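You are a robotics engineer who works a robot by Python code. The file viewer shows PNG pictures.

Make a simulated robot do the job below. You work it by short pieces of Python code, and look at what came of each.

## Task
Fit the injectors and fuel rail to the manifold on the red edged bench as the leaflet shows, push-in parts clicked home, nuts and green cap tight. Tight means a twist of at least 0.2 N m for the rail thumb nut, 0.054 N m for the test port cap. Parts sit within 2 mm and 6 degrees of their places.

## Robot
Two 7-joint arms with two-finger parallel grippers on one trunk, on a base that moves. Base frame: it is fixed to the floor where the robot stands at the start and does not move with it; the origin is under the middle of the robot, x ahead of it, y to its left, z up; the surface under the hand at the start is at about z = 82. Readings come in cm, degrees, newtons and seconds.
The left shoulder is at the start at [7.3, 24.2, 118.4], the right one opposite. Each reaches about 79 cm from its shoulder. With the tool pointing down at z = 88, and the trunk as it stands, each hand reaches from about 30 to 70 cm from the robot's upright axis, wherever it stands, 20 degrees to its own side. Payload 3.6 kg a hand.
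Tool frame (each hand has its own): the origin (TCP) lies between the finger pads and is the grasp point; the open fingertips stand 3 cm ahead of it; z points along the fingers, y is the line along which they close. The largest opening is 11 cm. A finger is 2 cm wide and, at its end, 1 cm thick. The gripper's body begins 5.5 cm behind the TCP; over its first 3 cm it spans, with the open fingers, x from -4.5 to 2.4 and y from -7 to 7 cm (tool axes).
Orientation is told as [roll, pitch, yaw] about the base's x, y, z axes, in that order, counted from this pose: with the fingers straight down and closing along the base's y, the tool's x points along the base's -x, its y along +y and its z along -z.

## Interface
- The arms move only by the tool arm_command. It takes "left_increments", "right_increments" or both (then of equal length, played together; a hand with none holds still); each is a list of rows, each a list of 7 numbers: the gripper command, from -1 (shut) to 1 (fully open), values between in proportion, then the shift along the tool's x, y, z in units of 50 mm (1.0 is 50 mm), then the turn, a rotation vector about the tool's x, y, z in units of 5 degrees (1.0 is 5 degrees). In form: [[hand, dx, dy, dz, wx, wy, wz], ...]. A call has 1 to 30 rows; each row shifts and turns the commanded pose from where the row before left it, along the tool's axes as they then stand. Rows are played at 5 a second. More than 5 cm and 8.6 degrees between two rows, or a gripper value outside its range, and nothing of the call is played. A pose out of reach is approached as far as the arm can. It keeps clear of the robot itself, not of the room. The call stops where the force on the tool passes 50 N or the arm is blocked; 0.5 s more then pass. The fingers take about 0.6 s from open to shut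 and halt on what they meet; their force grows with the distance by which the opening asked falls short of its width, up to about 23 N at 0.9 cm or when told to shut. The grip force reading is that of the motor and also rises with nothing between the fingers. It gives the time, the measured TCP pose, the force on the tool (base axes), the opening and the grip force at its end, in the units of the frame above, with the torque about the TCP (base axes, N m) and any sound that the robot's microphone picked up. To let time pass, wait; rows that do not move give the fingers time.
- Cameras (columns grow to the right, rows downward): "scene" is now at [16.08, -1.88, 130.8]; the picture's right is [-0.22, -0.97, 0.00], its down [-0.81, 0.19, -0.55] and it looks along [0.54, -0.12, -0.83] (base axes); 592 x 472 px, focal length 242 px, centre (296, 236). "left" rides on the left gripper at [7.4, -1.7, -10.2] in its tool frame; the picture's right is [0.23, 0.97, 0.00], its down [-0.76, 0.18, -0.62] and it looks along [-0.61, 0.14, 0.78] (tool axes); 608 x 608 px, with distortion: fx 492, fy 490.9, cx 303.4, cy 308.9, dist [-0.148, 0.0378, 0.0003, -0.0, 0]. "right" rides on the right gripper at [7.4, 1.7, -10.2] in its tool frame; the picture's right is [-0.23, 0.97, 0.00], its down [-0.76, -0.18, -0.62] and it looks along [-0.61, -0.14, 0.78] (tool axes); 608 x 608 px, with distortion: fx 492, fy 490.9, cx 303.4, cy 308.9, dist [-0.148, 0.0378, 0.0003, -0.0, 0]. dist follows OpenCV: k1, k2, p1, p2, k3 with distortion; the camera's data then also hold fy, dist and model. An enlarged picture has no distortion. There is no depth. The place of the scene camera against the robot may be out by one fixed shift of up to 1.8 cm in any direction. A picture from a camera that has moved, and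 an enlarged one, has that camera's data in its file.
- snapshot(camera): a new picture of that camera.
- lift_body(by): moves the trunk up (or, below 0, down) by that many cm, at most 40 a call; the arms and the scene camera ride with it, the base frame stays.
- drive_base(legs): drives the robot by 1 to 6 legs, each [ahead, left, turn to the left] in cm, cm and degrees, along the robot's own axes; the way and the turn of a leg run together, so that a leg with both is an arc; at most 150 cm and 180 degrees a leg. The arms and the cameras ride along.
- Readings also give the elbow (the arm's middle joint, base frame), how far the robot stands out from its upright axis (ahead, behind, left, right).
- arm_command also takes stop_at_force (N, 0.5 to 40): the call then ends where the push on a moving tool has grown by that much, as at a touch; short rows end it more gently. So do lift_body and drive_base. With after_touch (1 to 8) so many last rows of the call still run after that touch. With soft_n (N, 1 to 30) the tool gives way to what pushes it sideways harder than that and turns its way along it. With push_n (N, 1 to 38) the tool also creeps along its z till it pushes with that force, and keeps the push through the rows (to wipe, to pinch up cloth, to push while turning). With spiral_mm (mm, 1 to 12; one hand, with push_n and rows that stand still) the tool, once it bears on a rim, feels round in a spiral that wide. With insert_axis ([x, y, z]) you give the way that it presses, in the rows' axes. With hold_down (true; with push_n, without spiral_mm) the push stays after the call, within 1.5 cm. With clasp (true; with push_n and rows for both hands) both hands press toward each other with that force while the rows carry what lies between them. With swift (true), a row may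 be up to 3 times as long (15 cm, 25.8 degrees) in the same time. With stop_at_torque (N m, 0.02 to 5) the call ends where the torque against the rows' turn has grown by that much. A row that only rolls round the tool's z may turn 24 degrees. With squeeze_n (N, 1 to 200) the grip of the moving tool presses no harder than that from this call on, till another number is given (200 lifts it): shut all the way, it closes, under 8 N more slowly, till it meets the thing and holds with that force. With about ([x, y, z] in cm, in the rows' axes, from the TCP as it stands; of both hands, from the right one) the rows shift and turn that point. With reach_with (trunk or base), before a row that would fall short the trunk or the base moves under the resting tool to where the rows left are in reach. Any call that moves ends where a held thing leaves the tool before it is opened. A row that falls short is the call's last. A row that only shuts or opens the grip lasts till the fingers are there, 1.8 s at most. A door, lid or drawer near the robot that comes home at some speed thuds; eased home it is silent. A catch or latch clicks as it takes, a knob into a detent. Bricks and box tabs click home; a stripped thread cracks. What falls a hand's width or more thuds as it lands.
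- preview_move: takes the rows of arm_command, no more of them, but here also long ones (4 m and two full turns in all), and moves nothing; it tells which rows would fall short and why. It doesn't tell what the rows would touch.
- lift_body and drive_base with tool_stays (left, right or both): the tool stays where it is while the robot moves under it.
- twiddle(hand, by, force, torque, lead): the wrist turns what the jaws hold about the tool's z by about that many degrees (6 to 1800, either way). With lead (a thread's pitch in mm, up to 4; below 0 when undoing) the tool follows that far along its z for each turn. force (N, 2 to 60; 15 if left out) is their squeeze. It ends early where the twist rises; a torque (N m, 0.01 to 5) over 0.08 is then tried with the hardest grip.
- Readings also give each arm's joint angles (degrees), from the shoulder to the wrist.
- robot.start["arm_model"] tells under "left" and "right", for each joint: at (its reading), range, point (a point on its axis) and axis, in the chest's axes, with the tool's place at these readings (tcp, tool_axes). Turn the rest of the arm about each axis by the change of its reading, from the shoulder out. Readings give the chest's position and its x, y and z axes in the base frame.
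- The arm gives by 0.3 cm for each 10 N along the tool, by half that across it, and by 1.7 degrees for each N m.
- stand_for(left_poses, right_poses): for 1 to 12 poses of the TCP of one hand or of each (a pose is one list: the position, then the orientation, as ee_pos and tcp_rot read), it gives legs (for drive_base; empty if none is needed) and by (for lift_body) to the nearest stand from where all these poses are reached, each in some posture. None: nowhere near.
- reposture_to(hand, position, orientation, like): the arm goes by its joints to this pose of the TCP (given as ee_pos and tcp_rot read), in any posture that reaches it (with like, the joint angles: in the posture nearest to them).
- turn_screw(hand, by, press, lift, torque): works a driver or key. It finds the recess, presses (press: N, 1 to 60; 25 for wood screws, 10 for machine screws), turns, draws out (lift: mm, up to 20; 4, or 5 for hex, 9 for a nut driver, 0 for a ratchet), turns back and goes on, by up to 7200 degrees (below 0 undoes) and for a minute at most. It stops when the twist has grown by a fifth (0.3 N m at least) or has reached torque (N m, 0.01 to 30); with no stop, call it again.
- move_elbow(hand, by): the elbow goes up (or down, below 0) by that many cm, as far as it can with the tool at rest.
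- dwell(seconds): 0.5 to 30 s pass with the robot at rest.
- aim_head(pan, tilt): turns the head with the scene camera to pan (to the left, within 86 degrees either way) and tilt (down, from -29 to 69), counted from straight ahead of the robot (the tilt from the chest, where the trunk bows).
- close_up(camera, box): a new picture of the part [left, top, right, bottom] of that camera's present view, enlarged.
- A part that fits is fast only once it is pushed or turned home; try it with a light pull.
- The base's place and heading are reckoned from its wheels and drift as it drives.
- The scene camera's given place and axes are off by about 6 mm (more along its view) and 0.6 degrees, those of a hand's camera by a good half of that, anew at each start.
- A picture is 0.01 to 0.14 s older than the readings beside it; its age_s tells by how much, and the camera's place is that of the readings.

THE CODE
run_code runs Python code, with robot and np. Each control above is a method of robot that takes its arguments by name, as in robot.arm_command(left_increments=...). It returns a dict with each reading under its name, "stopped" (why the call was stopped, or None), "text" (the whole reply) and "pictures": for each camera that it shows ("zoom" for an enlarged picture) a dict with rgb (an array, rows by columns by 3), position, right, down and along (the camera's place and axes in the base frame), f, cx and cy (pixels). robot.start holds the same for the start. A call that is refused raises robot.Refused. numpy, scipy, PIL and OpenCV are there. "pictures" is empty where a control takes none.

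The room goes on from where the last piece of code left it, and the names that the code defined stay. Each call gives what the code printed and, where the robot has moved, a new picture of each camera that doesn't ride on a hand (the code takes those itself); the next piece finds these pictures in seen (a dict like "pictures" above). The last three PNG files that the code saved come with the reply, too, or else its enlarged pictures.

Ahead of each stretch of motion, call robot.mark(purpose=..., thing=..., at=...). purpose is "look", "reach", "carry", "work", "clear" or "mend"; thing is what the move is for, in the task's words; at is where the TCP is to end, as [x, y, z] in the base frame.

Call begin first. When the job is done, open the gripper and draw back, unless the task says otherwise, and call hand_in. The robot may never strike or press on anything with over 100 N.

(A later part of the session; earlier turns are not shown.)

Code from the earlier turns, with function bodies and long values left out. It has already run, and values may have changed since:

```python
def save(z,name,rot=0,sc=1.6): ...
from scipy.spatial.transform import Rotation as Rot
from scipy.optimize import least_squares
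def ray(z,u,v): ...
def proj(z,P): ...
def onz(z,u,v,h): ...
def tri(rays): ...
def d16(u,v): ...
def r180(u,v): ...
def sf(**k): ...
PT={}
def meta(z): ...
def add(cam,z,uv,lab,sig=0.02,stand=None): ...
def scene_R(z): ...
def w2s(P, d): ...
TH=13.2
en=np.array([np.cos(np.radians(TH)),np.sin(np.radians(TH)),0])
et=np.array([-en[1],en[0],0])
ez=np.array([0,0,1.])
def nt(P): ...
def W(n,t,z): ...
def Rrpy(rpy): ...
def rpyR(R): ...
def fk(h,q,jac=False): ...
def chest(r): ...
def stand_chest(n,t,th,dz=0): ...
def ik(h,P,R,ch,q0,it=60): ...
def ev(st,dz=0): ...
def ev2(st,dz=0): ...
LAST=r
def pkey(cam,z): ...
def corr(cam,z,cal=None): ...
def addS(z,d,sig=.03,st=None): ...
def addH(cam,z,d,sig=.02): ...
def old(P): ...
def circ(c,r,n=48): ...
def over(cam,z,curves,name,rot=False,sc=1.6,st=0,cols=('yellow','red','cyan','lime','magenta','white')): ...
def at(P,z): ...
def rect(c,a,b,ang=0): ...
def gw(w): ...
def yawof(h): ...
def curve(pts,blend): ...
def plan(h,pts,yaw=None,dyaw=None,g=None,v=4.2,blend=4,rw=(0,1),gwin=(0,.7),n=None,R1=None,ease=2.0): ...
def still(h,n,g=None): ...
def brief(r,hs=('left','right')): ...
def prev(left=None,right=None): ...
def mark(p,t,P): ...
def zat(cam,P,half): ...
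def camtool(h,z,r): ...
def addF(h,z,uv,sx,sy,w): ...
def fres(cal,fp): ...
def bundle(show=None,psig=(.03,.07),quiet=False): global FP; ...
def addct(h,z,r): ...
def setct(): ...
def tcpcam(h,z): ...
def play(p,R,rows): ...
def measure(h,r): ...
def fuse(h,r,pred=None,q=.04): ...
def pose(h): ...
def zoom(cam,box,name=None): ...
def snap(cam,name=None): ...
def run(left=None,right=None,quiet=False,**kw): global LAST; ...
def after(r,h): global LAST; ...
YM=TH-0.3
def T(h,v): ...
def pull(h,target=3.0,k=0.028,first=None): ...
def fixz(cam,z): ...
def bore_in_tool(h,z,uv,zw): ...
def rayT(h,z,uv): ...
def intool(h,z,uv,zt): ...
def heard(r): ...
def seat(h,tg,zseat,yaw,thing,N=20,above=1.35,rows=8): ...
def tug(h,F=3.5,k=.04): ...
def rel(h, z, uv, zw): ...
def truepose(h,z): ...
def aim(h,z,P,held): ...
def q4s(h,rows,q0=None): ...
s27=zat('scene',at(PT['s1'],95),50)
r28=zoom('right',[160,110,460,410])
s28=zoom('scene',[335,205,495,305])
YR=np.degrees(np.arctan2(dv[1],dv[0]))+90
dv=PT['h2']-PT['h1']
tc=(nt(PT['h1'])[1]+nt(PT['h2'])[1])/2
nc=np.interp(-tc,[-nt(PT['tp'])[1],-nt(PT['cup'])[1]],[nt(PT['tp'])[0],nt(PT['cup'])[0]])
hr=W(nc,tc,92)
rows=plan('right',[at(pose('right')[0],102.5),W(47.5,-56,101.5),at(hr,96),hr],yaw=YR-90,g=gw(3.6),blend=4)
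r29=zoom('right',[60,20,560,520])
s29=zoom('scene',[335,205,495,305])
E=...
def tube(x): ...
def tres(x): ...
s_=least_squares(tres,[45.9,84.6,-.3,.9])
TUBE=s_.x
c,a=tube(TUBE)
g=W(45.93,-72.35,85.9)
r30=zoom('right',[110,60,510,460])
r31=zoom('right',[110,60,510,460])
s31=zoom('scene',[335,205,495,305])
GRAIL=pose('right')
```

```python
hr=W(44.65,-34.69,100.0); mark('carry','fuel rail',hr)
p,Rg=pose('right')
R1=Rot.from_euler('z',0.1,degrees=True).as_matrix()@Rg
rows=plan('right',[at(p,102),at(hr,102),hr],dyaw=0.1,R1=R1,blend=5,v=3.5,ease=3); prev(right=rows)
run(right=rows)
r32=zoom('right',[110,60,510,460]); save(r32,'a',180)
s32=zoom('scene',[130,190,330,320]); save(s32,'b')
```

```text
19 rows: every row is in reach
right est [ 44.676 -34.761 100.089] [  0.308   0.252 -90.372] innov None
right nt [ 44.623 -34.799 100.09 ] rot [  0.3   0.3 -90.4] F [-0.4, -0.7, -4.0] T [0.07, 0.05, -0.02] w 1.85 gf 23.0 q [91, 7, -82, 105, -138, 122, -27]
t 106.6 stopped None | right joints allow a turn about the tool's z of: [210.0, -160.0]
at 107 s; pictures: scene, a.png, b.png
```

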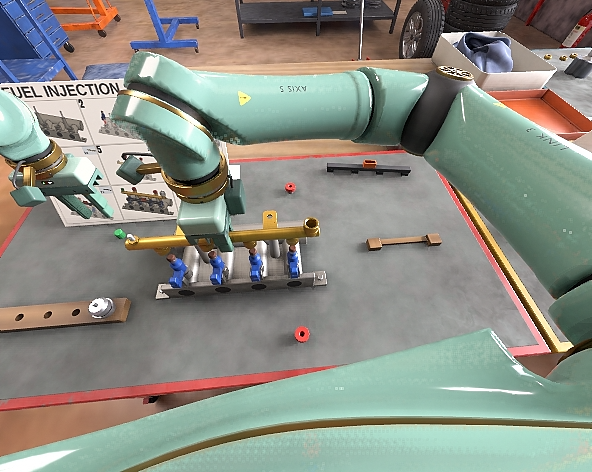

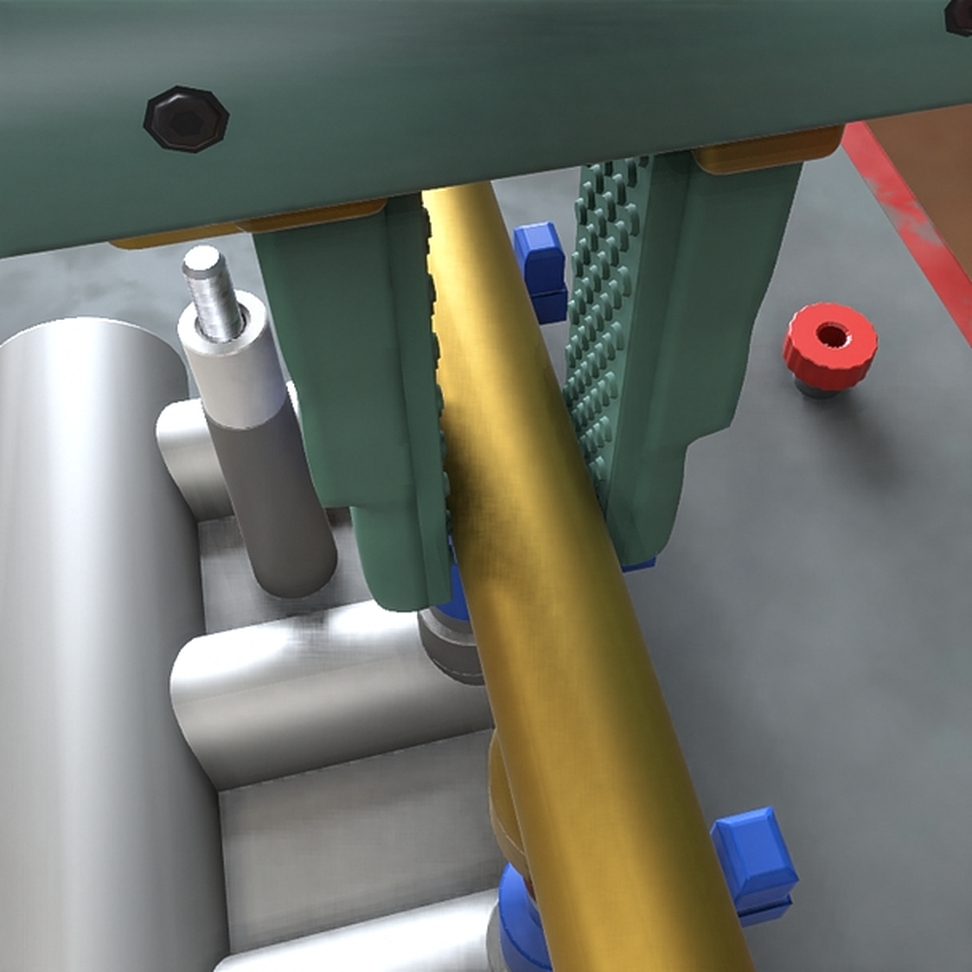

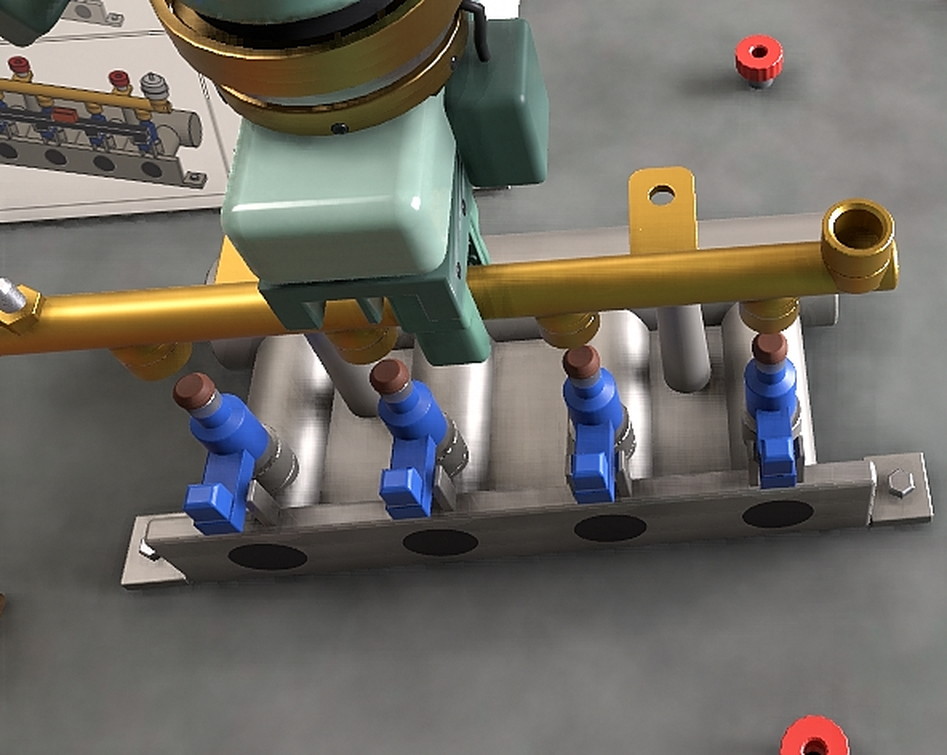

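```python
s32a=zoom('scene',[235,200,335,280]); s32b=zoom('scene',[120,215,220,295])
save(s32a,'a');save(s32b,'b')
```

```text
at 107 s; pictures: a.png, b.png
```

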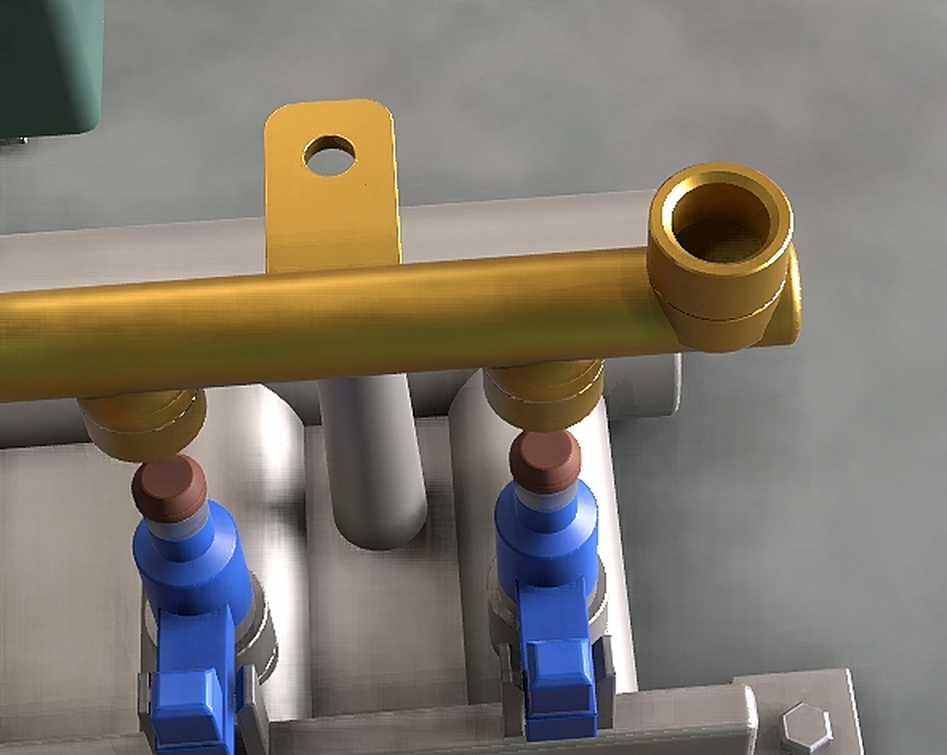

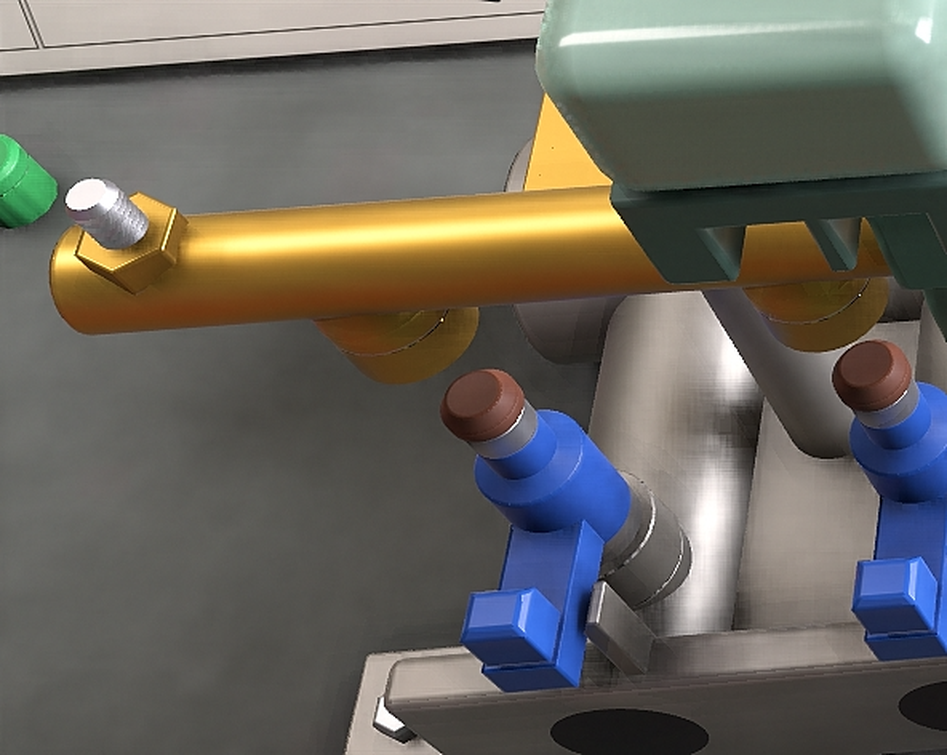

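```python
addS(s32a,dict(j3=(168,478),j4=(545,451),k3=(183,692),k4=(560,662),bolt2=(805,723)))
addS(s32b,dict(j1=(476,395),j2=(868,365),k1=(498,610),k2=(885,579)))
addH('right',r32,dict(s2=(202,257),nutA=(832,336),k2=(754,842),k4=(537,238)),.03)
bundle(['j1','j2','j3','j4','s1','s2','k1','k2','k3','k4'],psig=(.045,.08),quiet=True)
def moved(P,a,b): return b[0]+b[1]@a[1].T@(P-a[0])
tp_=truepose('right',r32); print('true',nt(tp_[0]),rpyR(tp_[1])-[0,0,TH])
for k,z,uv in [('h2',s32a,(329.5,155)),('cup',s32a,(721,214)),('tp',s32b,(87,194))]:
    P=moved(PT[k]+.05*en,GRAIL,tp_); print(k,'pred',nt(P),'seen',nt(onz(corr('scene',z),*d16(*uv),P[2])))
zc=81.77+tp_[0][2]-GRAIL[0][2]
over('scene',s32a,[circ(at(PT[k],zc),1.12) for k in('j3','j4')]+[circ(at(PT['s2'],zc+2.15),.45)],'a')
over('scene',s32b,[circ(at(PT[k],zc),1.12) for k in('j1','j2')],'b')
over('right',r32,[circ(at(PT[k],zc),1.12) for k in('j2','j3')],'c',True)
```

```text
chi2 378.3 dof 423 drift [-0.187  0.556  0.263] finger [0.966 0.094 2.984] fres 1.5
j1 [ 44.71  -23.949  93.723] [0.022 0.021 0.093] n 4 maxres 0.04
j2 [ 44.656 -31.145  93.742] [0.021 0.019 0.093] n 6 maxres 0.057
j3 [ 44.629 -38.346  93.721] [0.019 0.017 0.092] n 7 maxres 0.065
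j4 [ 44.574 -45.521  93.724] [0.02  0.019 0.091] n 7 maxres 0.057
k1 [ 41.41  -23.938  91.25 ] [0.031 0.031 0.096] n 2 maxres 0.039
k2 [ 41.378 -31.109  91.259] [0.02  0.019 0.094] n 6 maxres 0.056
k3 [ 41.359 -38.285  91.232] [0.021 0.019 0.094] n 6 maxres 0.04
k4 [ 41.324 -45.508  91.243] [0.018 0.019 0.092] n 9 maxres 0.041
s1 [ 48.68  -27.558  96.07 ] [0.018 0.016 0.091] n 9 maxres 0.032
s2 [ 48.614 -41.943  96.055] [0.017 0.016 0.091] n 10 maxres 0.037
OUT cap scene 0.095
OUT c4 scene 0.126
true [ 44.669 -34.702 100.091] [  0.286   0.254 -90.323]
h2 pred [ 48.57  -41.959  98.086] seen [ 48.633 -41.942  98.086]
cup pred [ 44.457 -48.489 100.853] seen [ 44.633 -48.525 100.853]
tp pred [ 44.681 -20.892 100.88 ] seen [ 44.755 -20.913 100.88 ]
at 107 s; pictures: a.png, b.png, c.png
```

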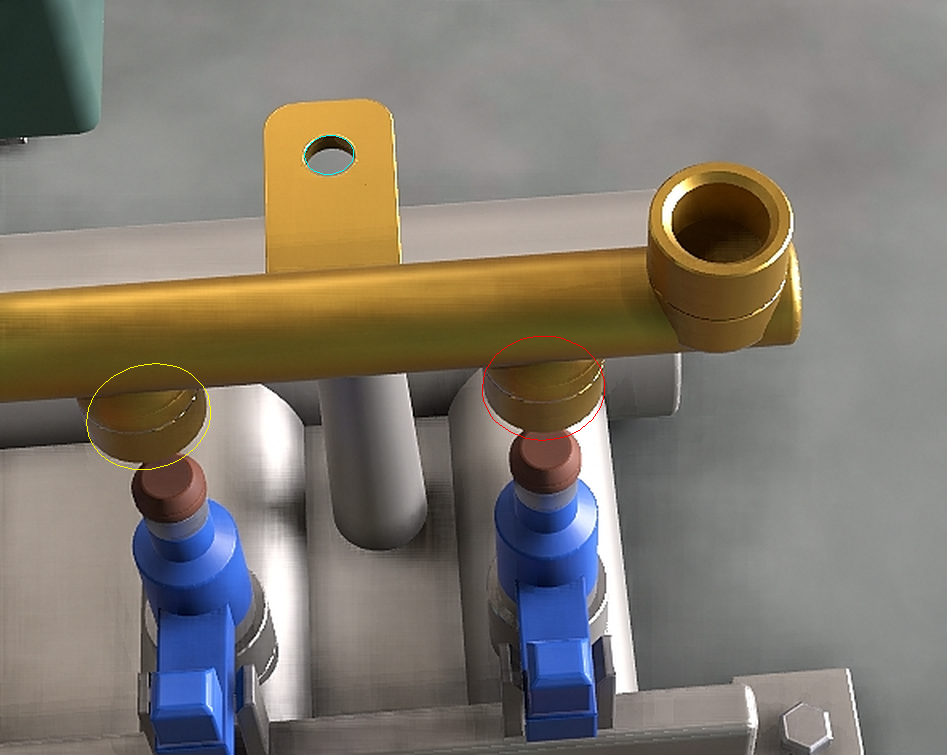

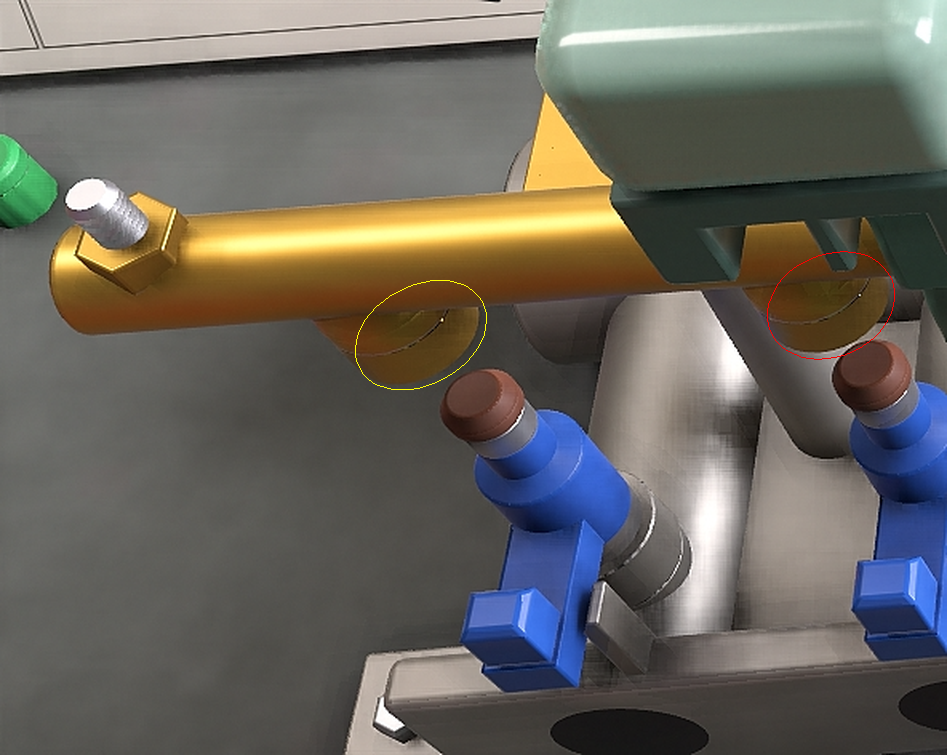

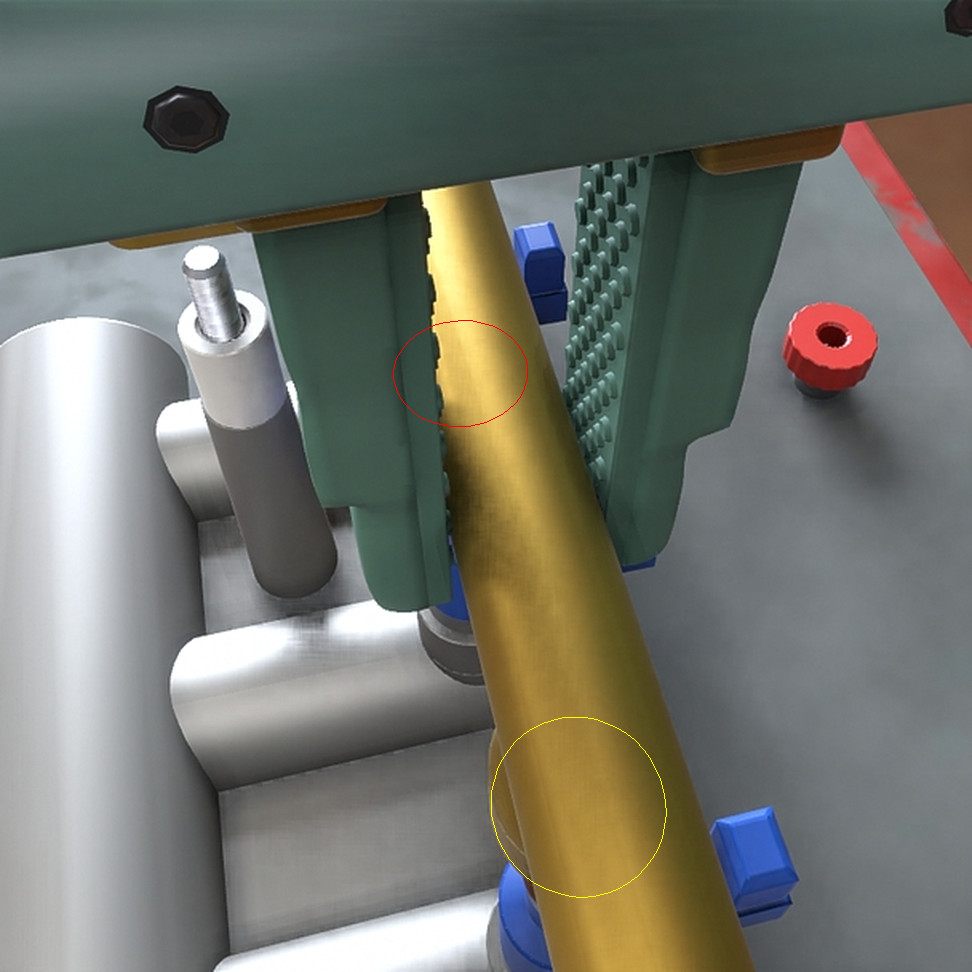

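```python
p,Rg=pose('right'); tg=p-0.04*en
mark('carry','fuel rail',at(tg,96.5))
rows=plan('right',[at(tg,98.8)],dyaw=-0.05,R1=Rot.from_euler('z',-0.05,degrees=True).as_matrix()@Rg,v=.6,ease=0)
dn=Rg.T@(-ez)*.25/5
rows+=[[-1,*map(float,dn),0,0,0]]*10
r=run(right=rows,stop_at_force=10)
r33=zoom('right',[110,60,510,460]); save(r33,'a',180)
s33=zoom('scene',[130,190,330,320]); save(s33,'b')
```

```text
right est [ 44.575 -34.73   96.742] [  0.499   0.174 -90.297] innov None
right nt [ 44.461 -34.7    96.71 ] rot [  0.4   0.1 -90.2] F [2.3, -0.4, -0.8] T [0.06, -0.1, 0.04] w 1.85 gf 23.1 q [88, 7, -84, 105, -141, 120, -26]
t 110.0 stopped stopped in row 13 (right hand): the force on the tool changed by as much as was asked; the commanded pose now lies on the row's line, as far along as the tool got | right joints allow a turn about the tool's z of: [210.0, -160.0] / stopped in row 13 (right hand): the force on the tool changed by as much as was asked; the commanded pose now lies on the row's line, as far along as the tool got
at 110 s; pictures: scene, a.png, b.png
```

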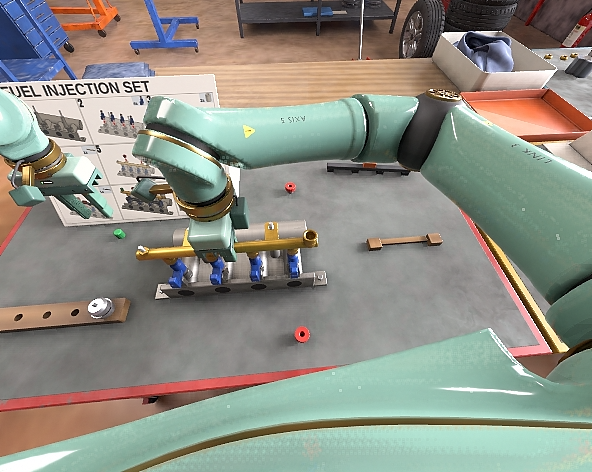

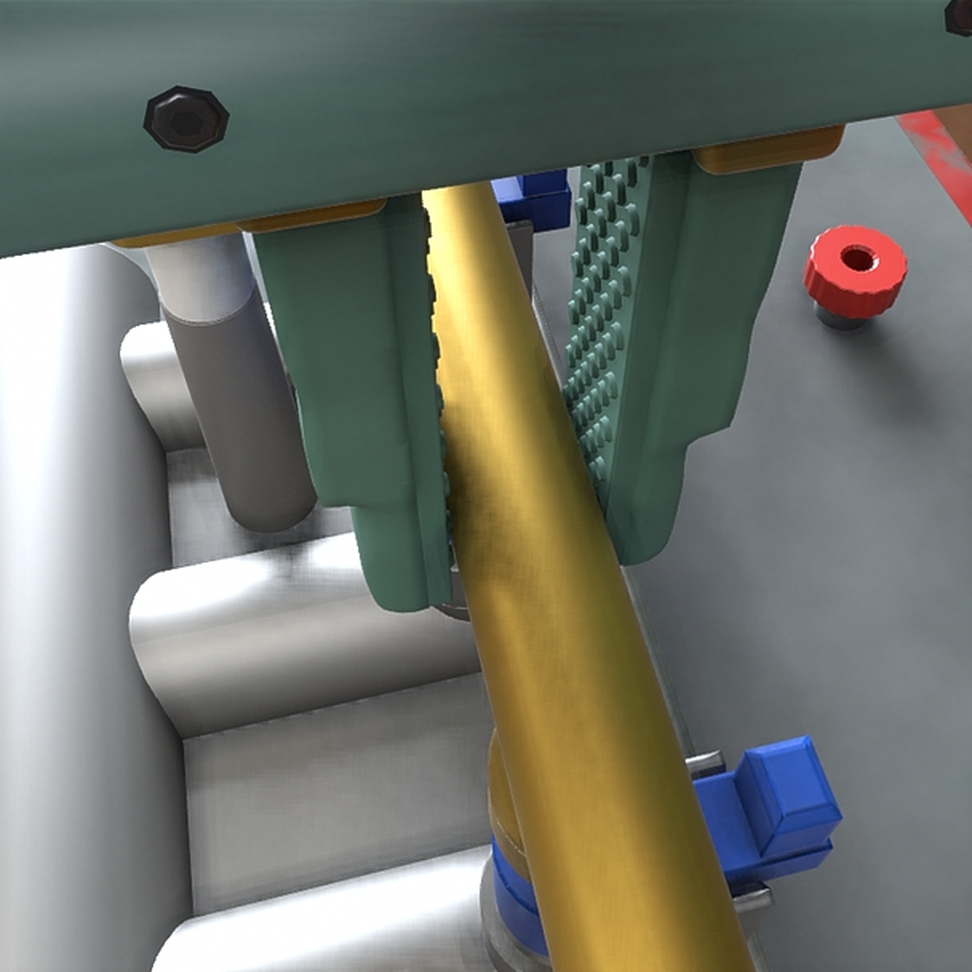

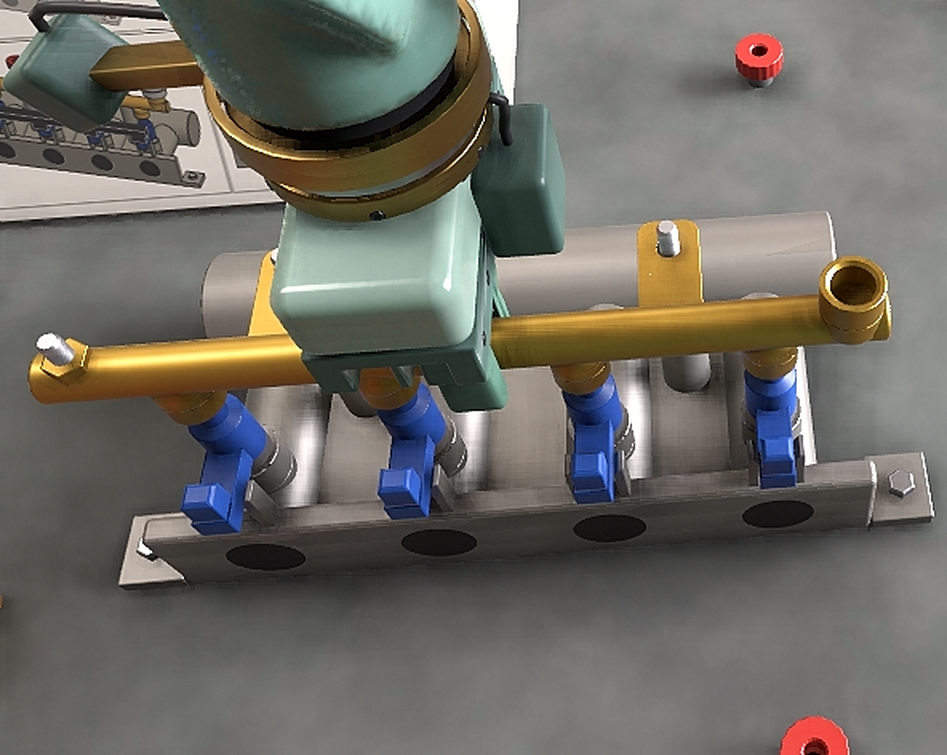

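```python
mark('work','fuel rail',at(pose('right')[0],96.5))
r=run(right=still('right',9),push_n=28)
r34=zoom('right',[110,60,510,460]); save(r34,'a',180)
s34=zoom('scene',[130,190,330,320]); save(s34,'b')
```

```text
right est [ 44.641 -34.782  96.552] [  0.703   0.479 -90.345] innov None
right nt [ 44.513 -34.742  96.66 ] rot [  0.7   0.5 -90.3] F [2.4, -0.6, 22.8] T [0.01, -0.05, -0.03] w 1.85 gf 23.3 q [87, 7, -84, 105, -141, 119, -26]
t 112.0 stopped None | right joints allow a turn about the tool's z of: [210.0, -160.0]
at 112 s; pictures: scene, a.png, b.png
```

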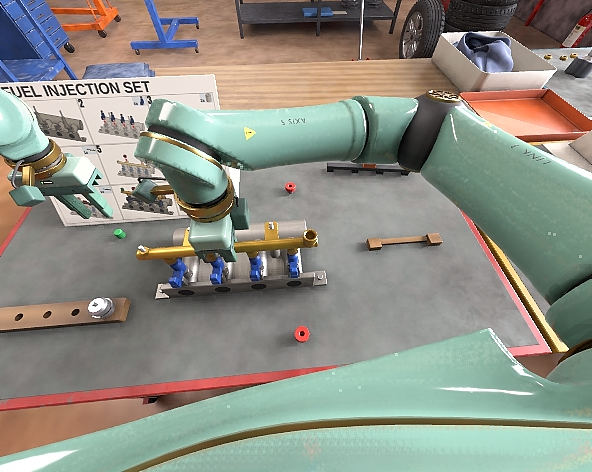

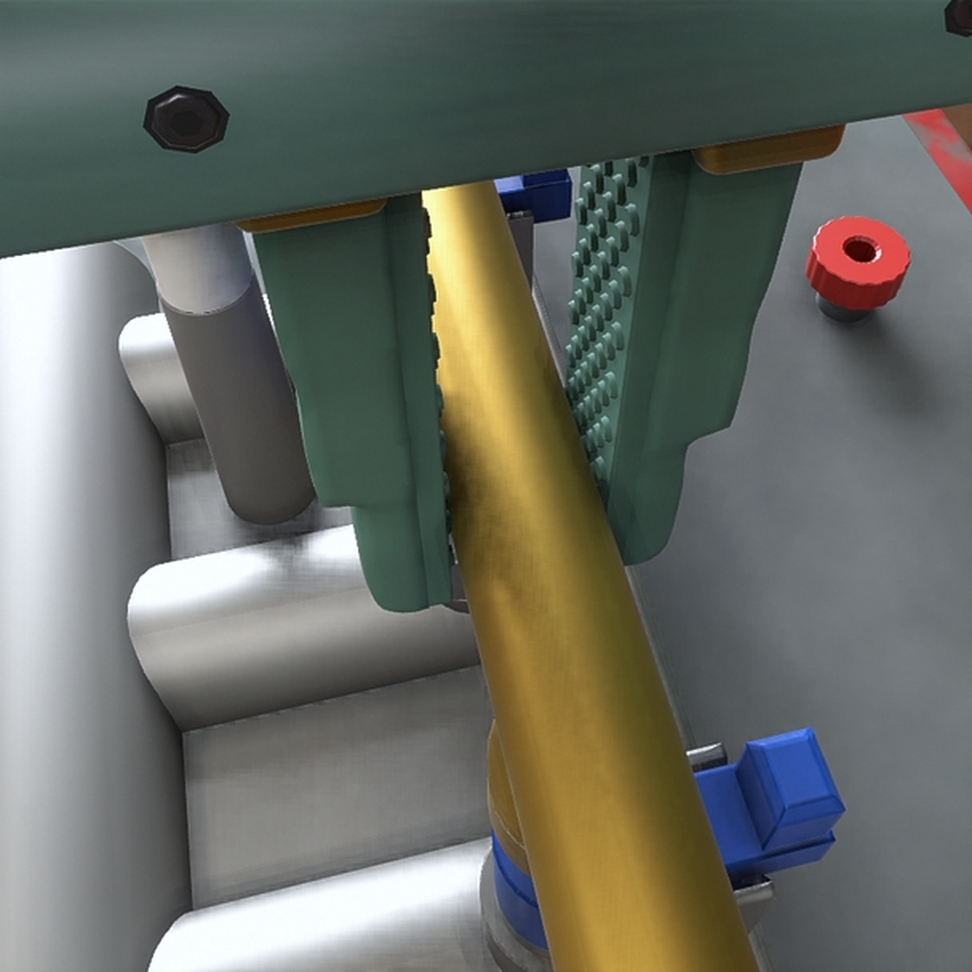

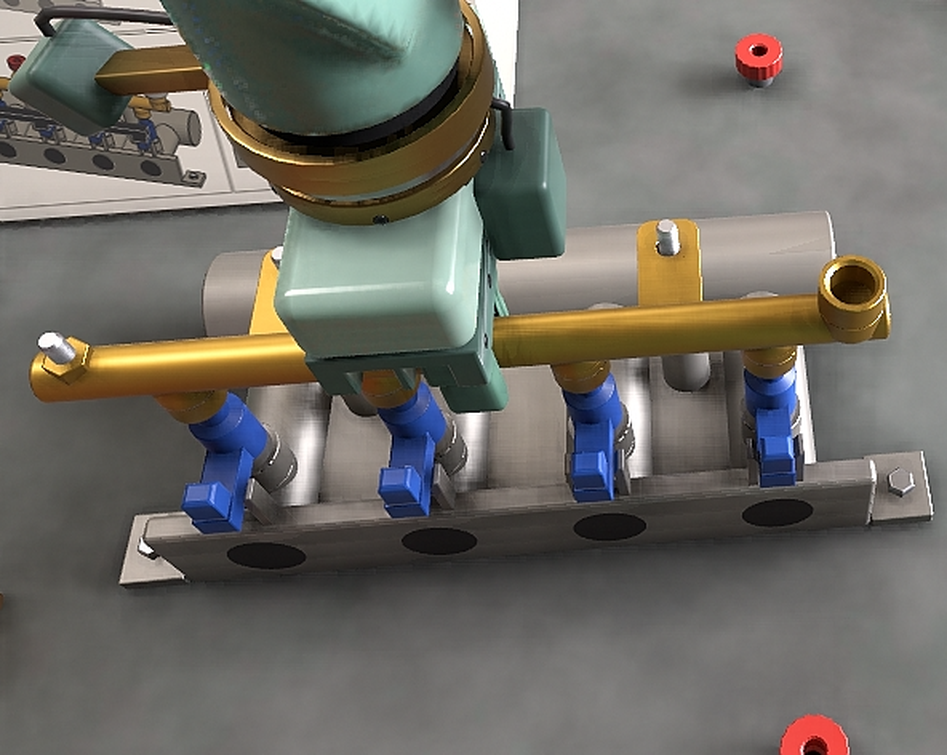

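```python
s34a=zoom('scene',[245,205,325,269]); s34b=zoom('scene',[125,225,205,289]); save(s34a,'a');save(s34b,'b')
r34b=zoom('right',[370,270,540,440]); save(r34b,'c',180)
def zon(cam,z,uv,P):
    o,d=ray(corr(cam,z),*uv); q=tri([(o,d),(at(P,90),ez)]); return round(q[0][2],3),q[1][0]
print('spacer top',zon('right',r32,r180(224,322),PT['s2']),zon('scene',s27,d16(487,400),PT['s1']))
```

```text
spacer top (np.float64(94.23), 0.013) (np.float64(94.261), 0.014)
at 112 s; pictures: a.png, b.png, c.png
```

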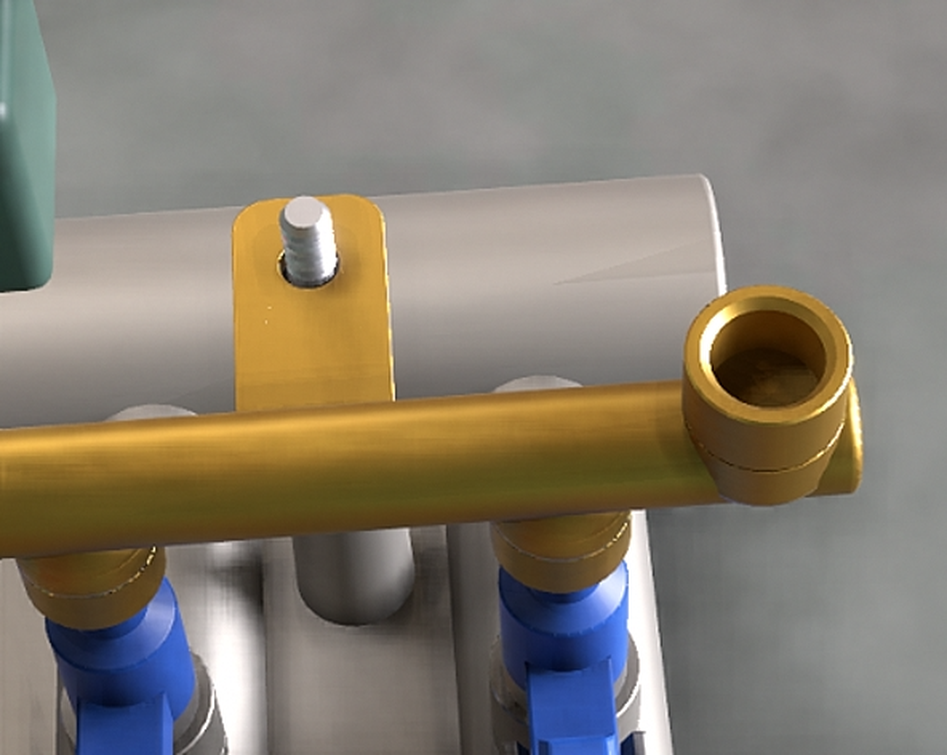

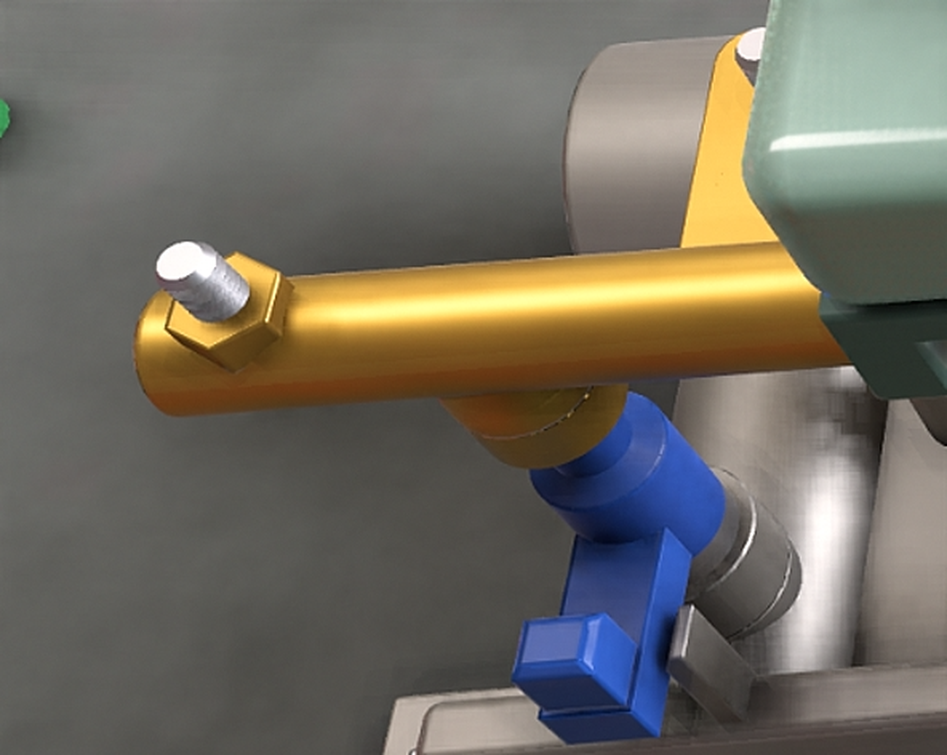

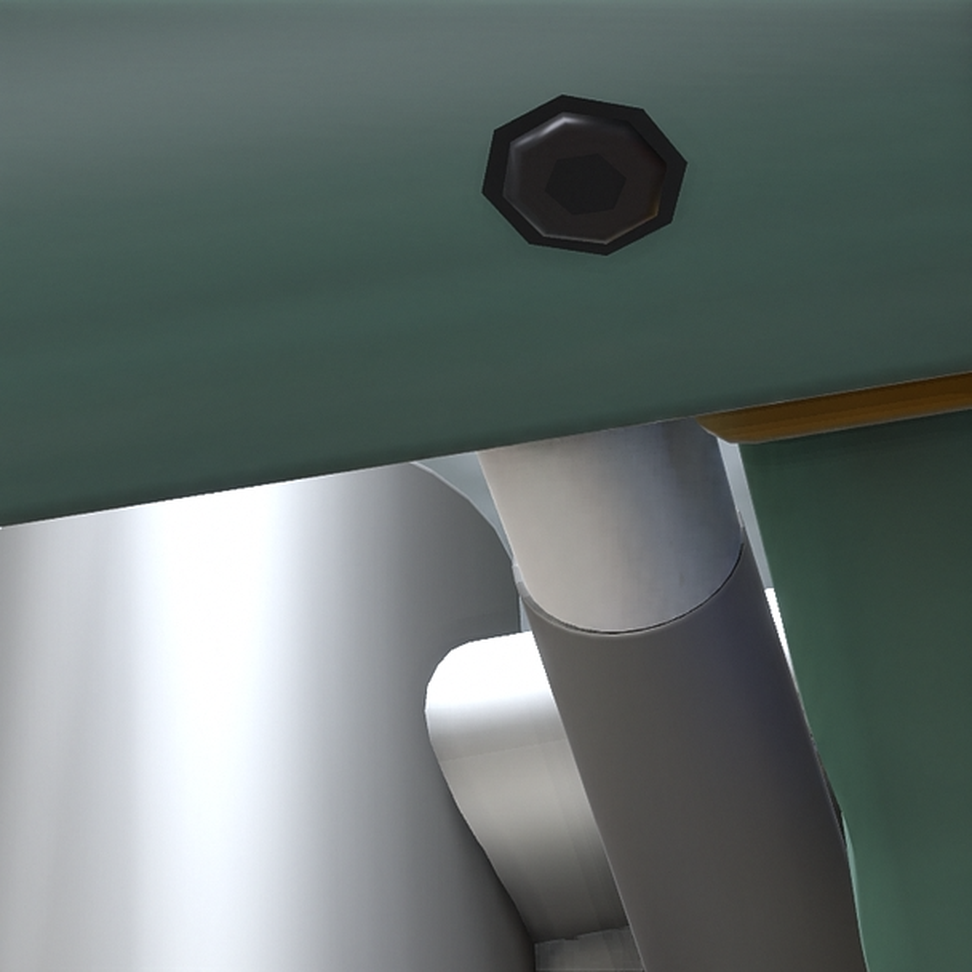

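```python
r=run(right=[[-1,0,0,.15/5,0,0,0]]*4+still('right',2))
r35=zoom('right',[110,60,510,460]); save(r35,'c',180)
s35a=zoom('scene',[245,205,325,269]); s35b=zoom('scene',[125,225,205,289]); save(s35a,'a');save(s35b,'b')
```

```text
right est [ 44.551 -34.647  95.976] [  0.623   0.514 -90.31 ] innov None
right nt [ 44.487 -34.675  96.   ] rot [  0.6   0.5 -90.3] F [2.9, -3.5, 22.9] T [-0.02, -0.01, 0.03] w 1.86 gf 23.0 q [87, 7, -85, 105, -141, 119, -26]
t 113.3 stopped None | right joints allow a turn about the tool's z of: [210.0, -160.0]
at 113 s; pictures: scene, c.png, a.png, b.png
```

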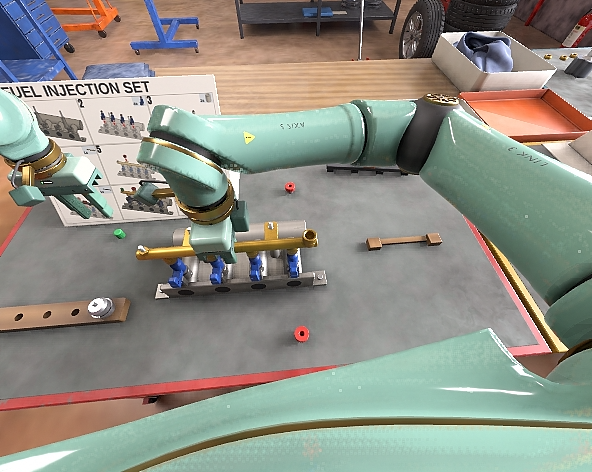

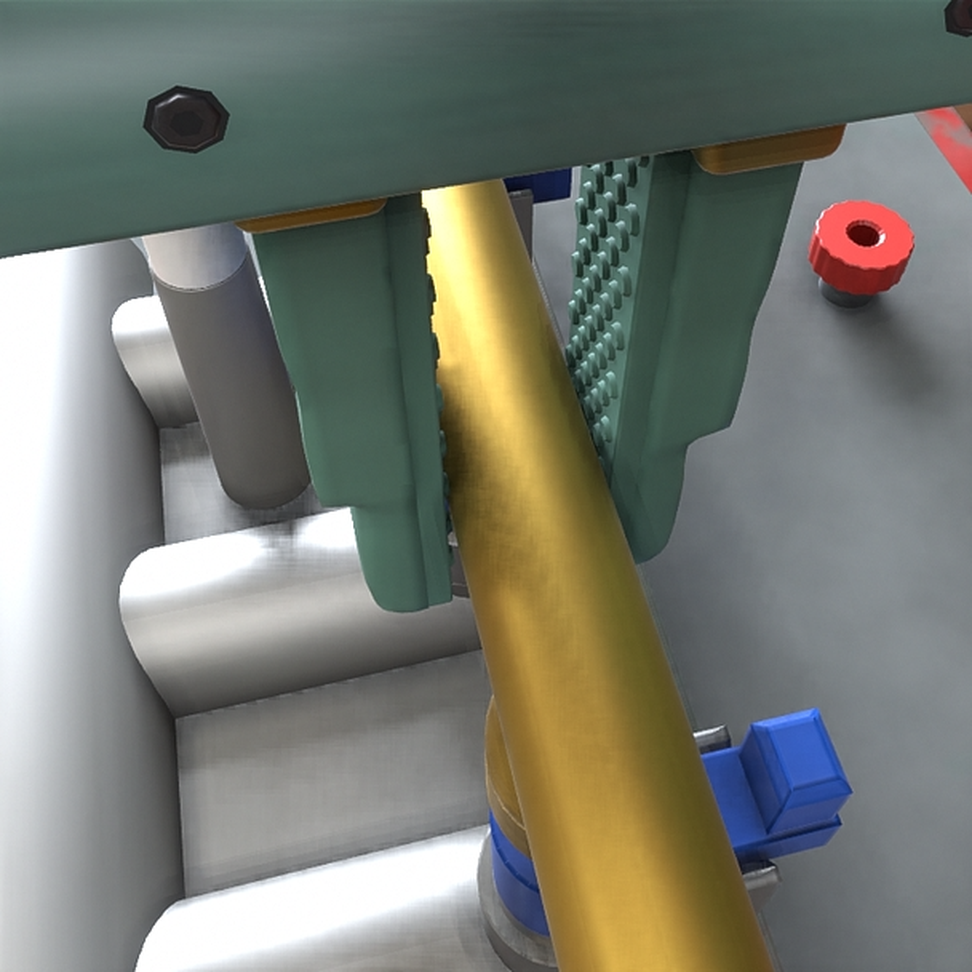

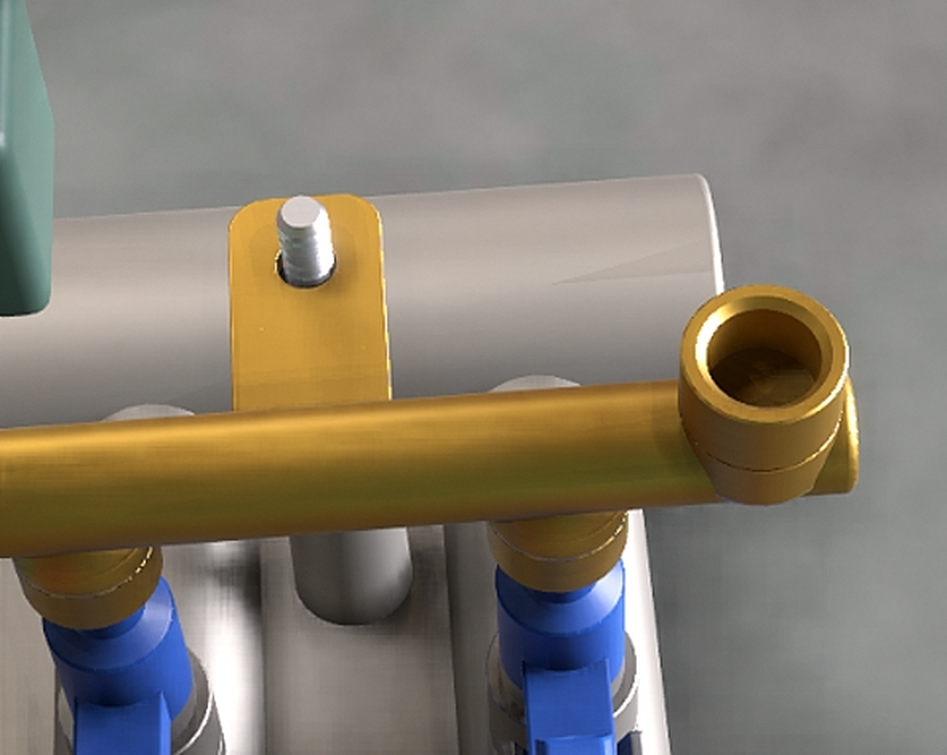

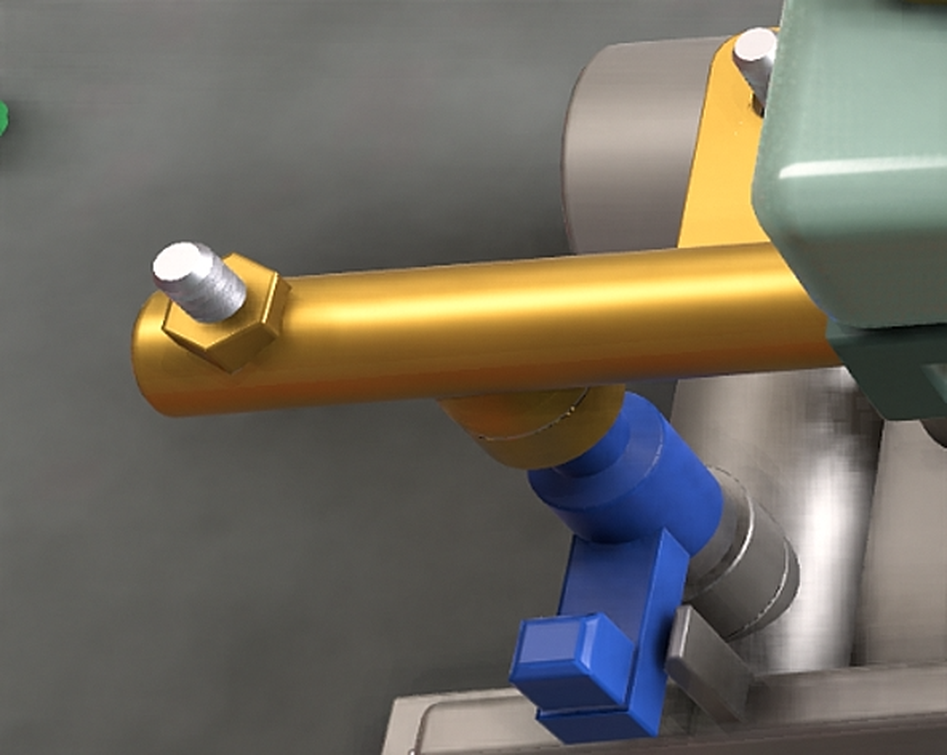

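```python
mark('clear','fuel rail',at(pose('right')[0],100.2))
run(right=[[-1,0,0,-.4/5,0,0,0]]*2,quiet=True); print(LAST['right_wrist_force'],nt(pose('right')[0]))
run(right=still('right',1,gw(3.0)),quiet=True); fuse('right',LAST)
run(right=plan('right',[W(44.64,-34.72,100.2)],yaw=YM-90,v=1.8,ease=1))
r36=zoom('right',[110,60,510,460]); save(r36,'a',180)
r36b=zoom('right',[350,230,490,370]); save(r36b,'b',180)
s36=zoom('scene',[130,190,330,320]); save(s36,'c')
```

```text
[1.1, 0.4, 4.4] [ 44.591 -34.641  95.985]
right est [ 44.646 -34.73   99.743] [ -0.109  -0.452 -90.304] innov [ 0.008 -0.009 -0.457]
right nt [ 44.565 -34.693  99.72 ] rot [ -0.1  -0.4 -90.3] F [0.4, 0.4, 0.3] T [-0.01, -0.01, -0.01] w 3.05 gf 0.0 q [92, 6, -83, 105, -137, 122, -27]
t 116.2 stopped None | right joints allow a turn about the tool's z of: [210.0, -160.0]
at 116 s; pictures: scene, a.png, b.png, c.png
```

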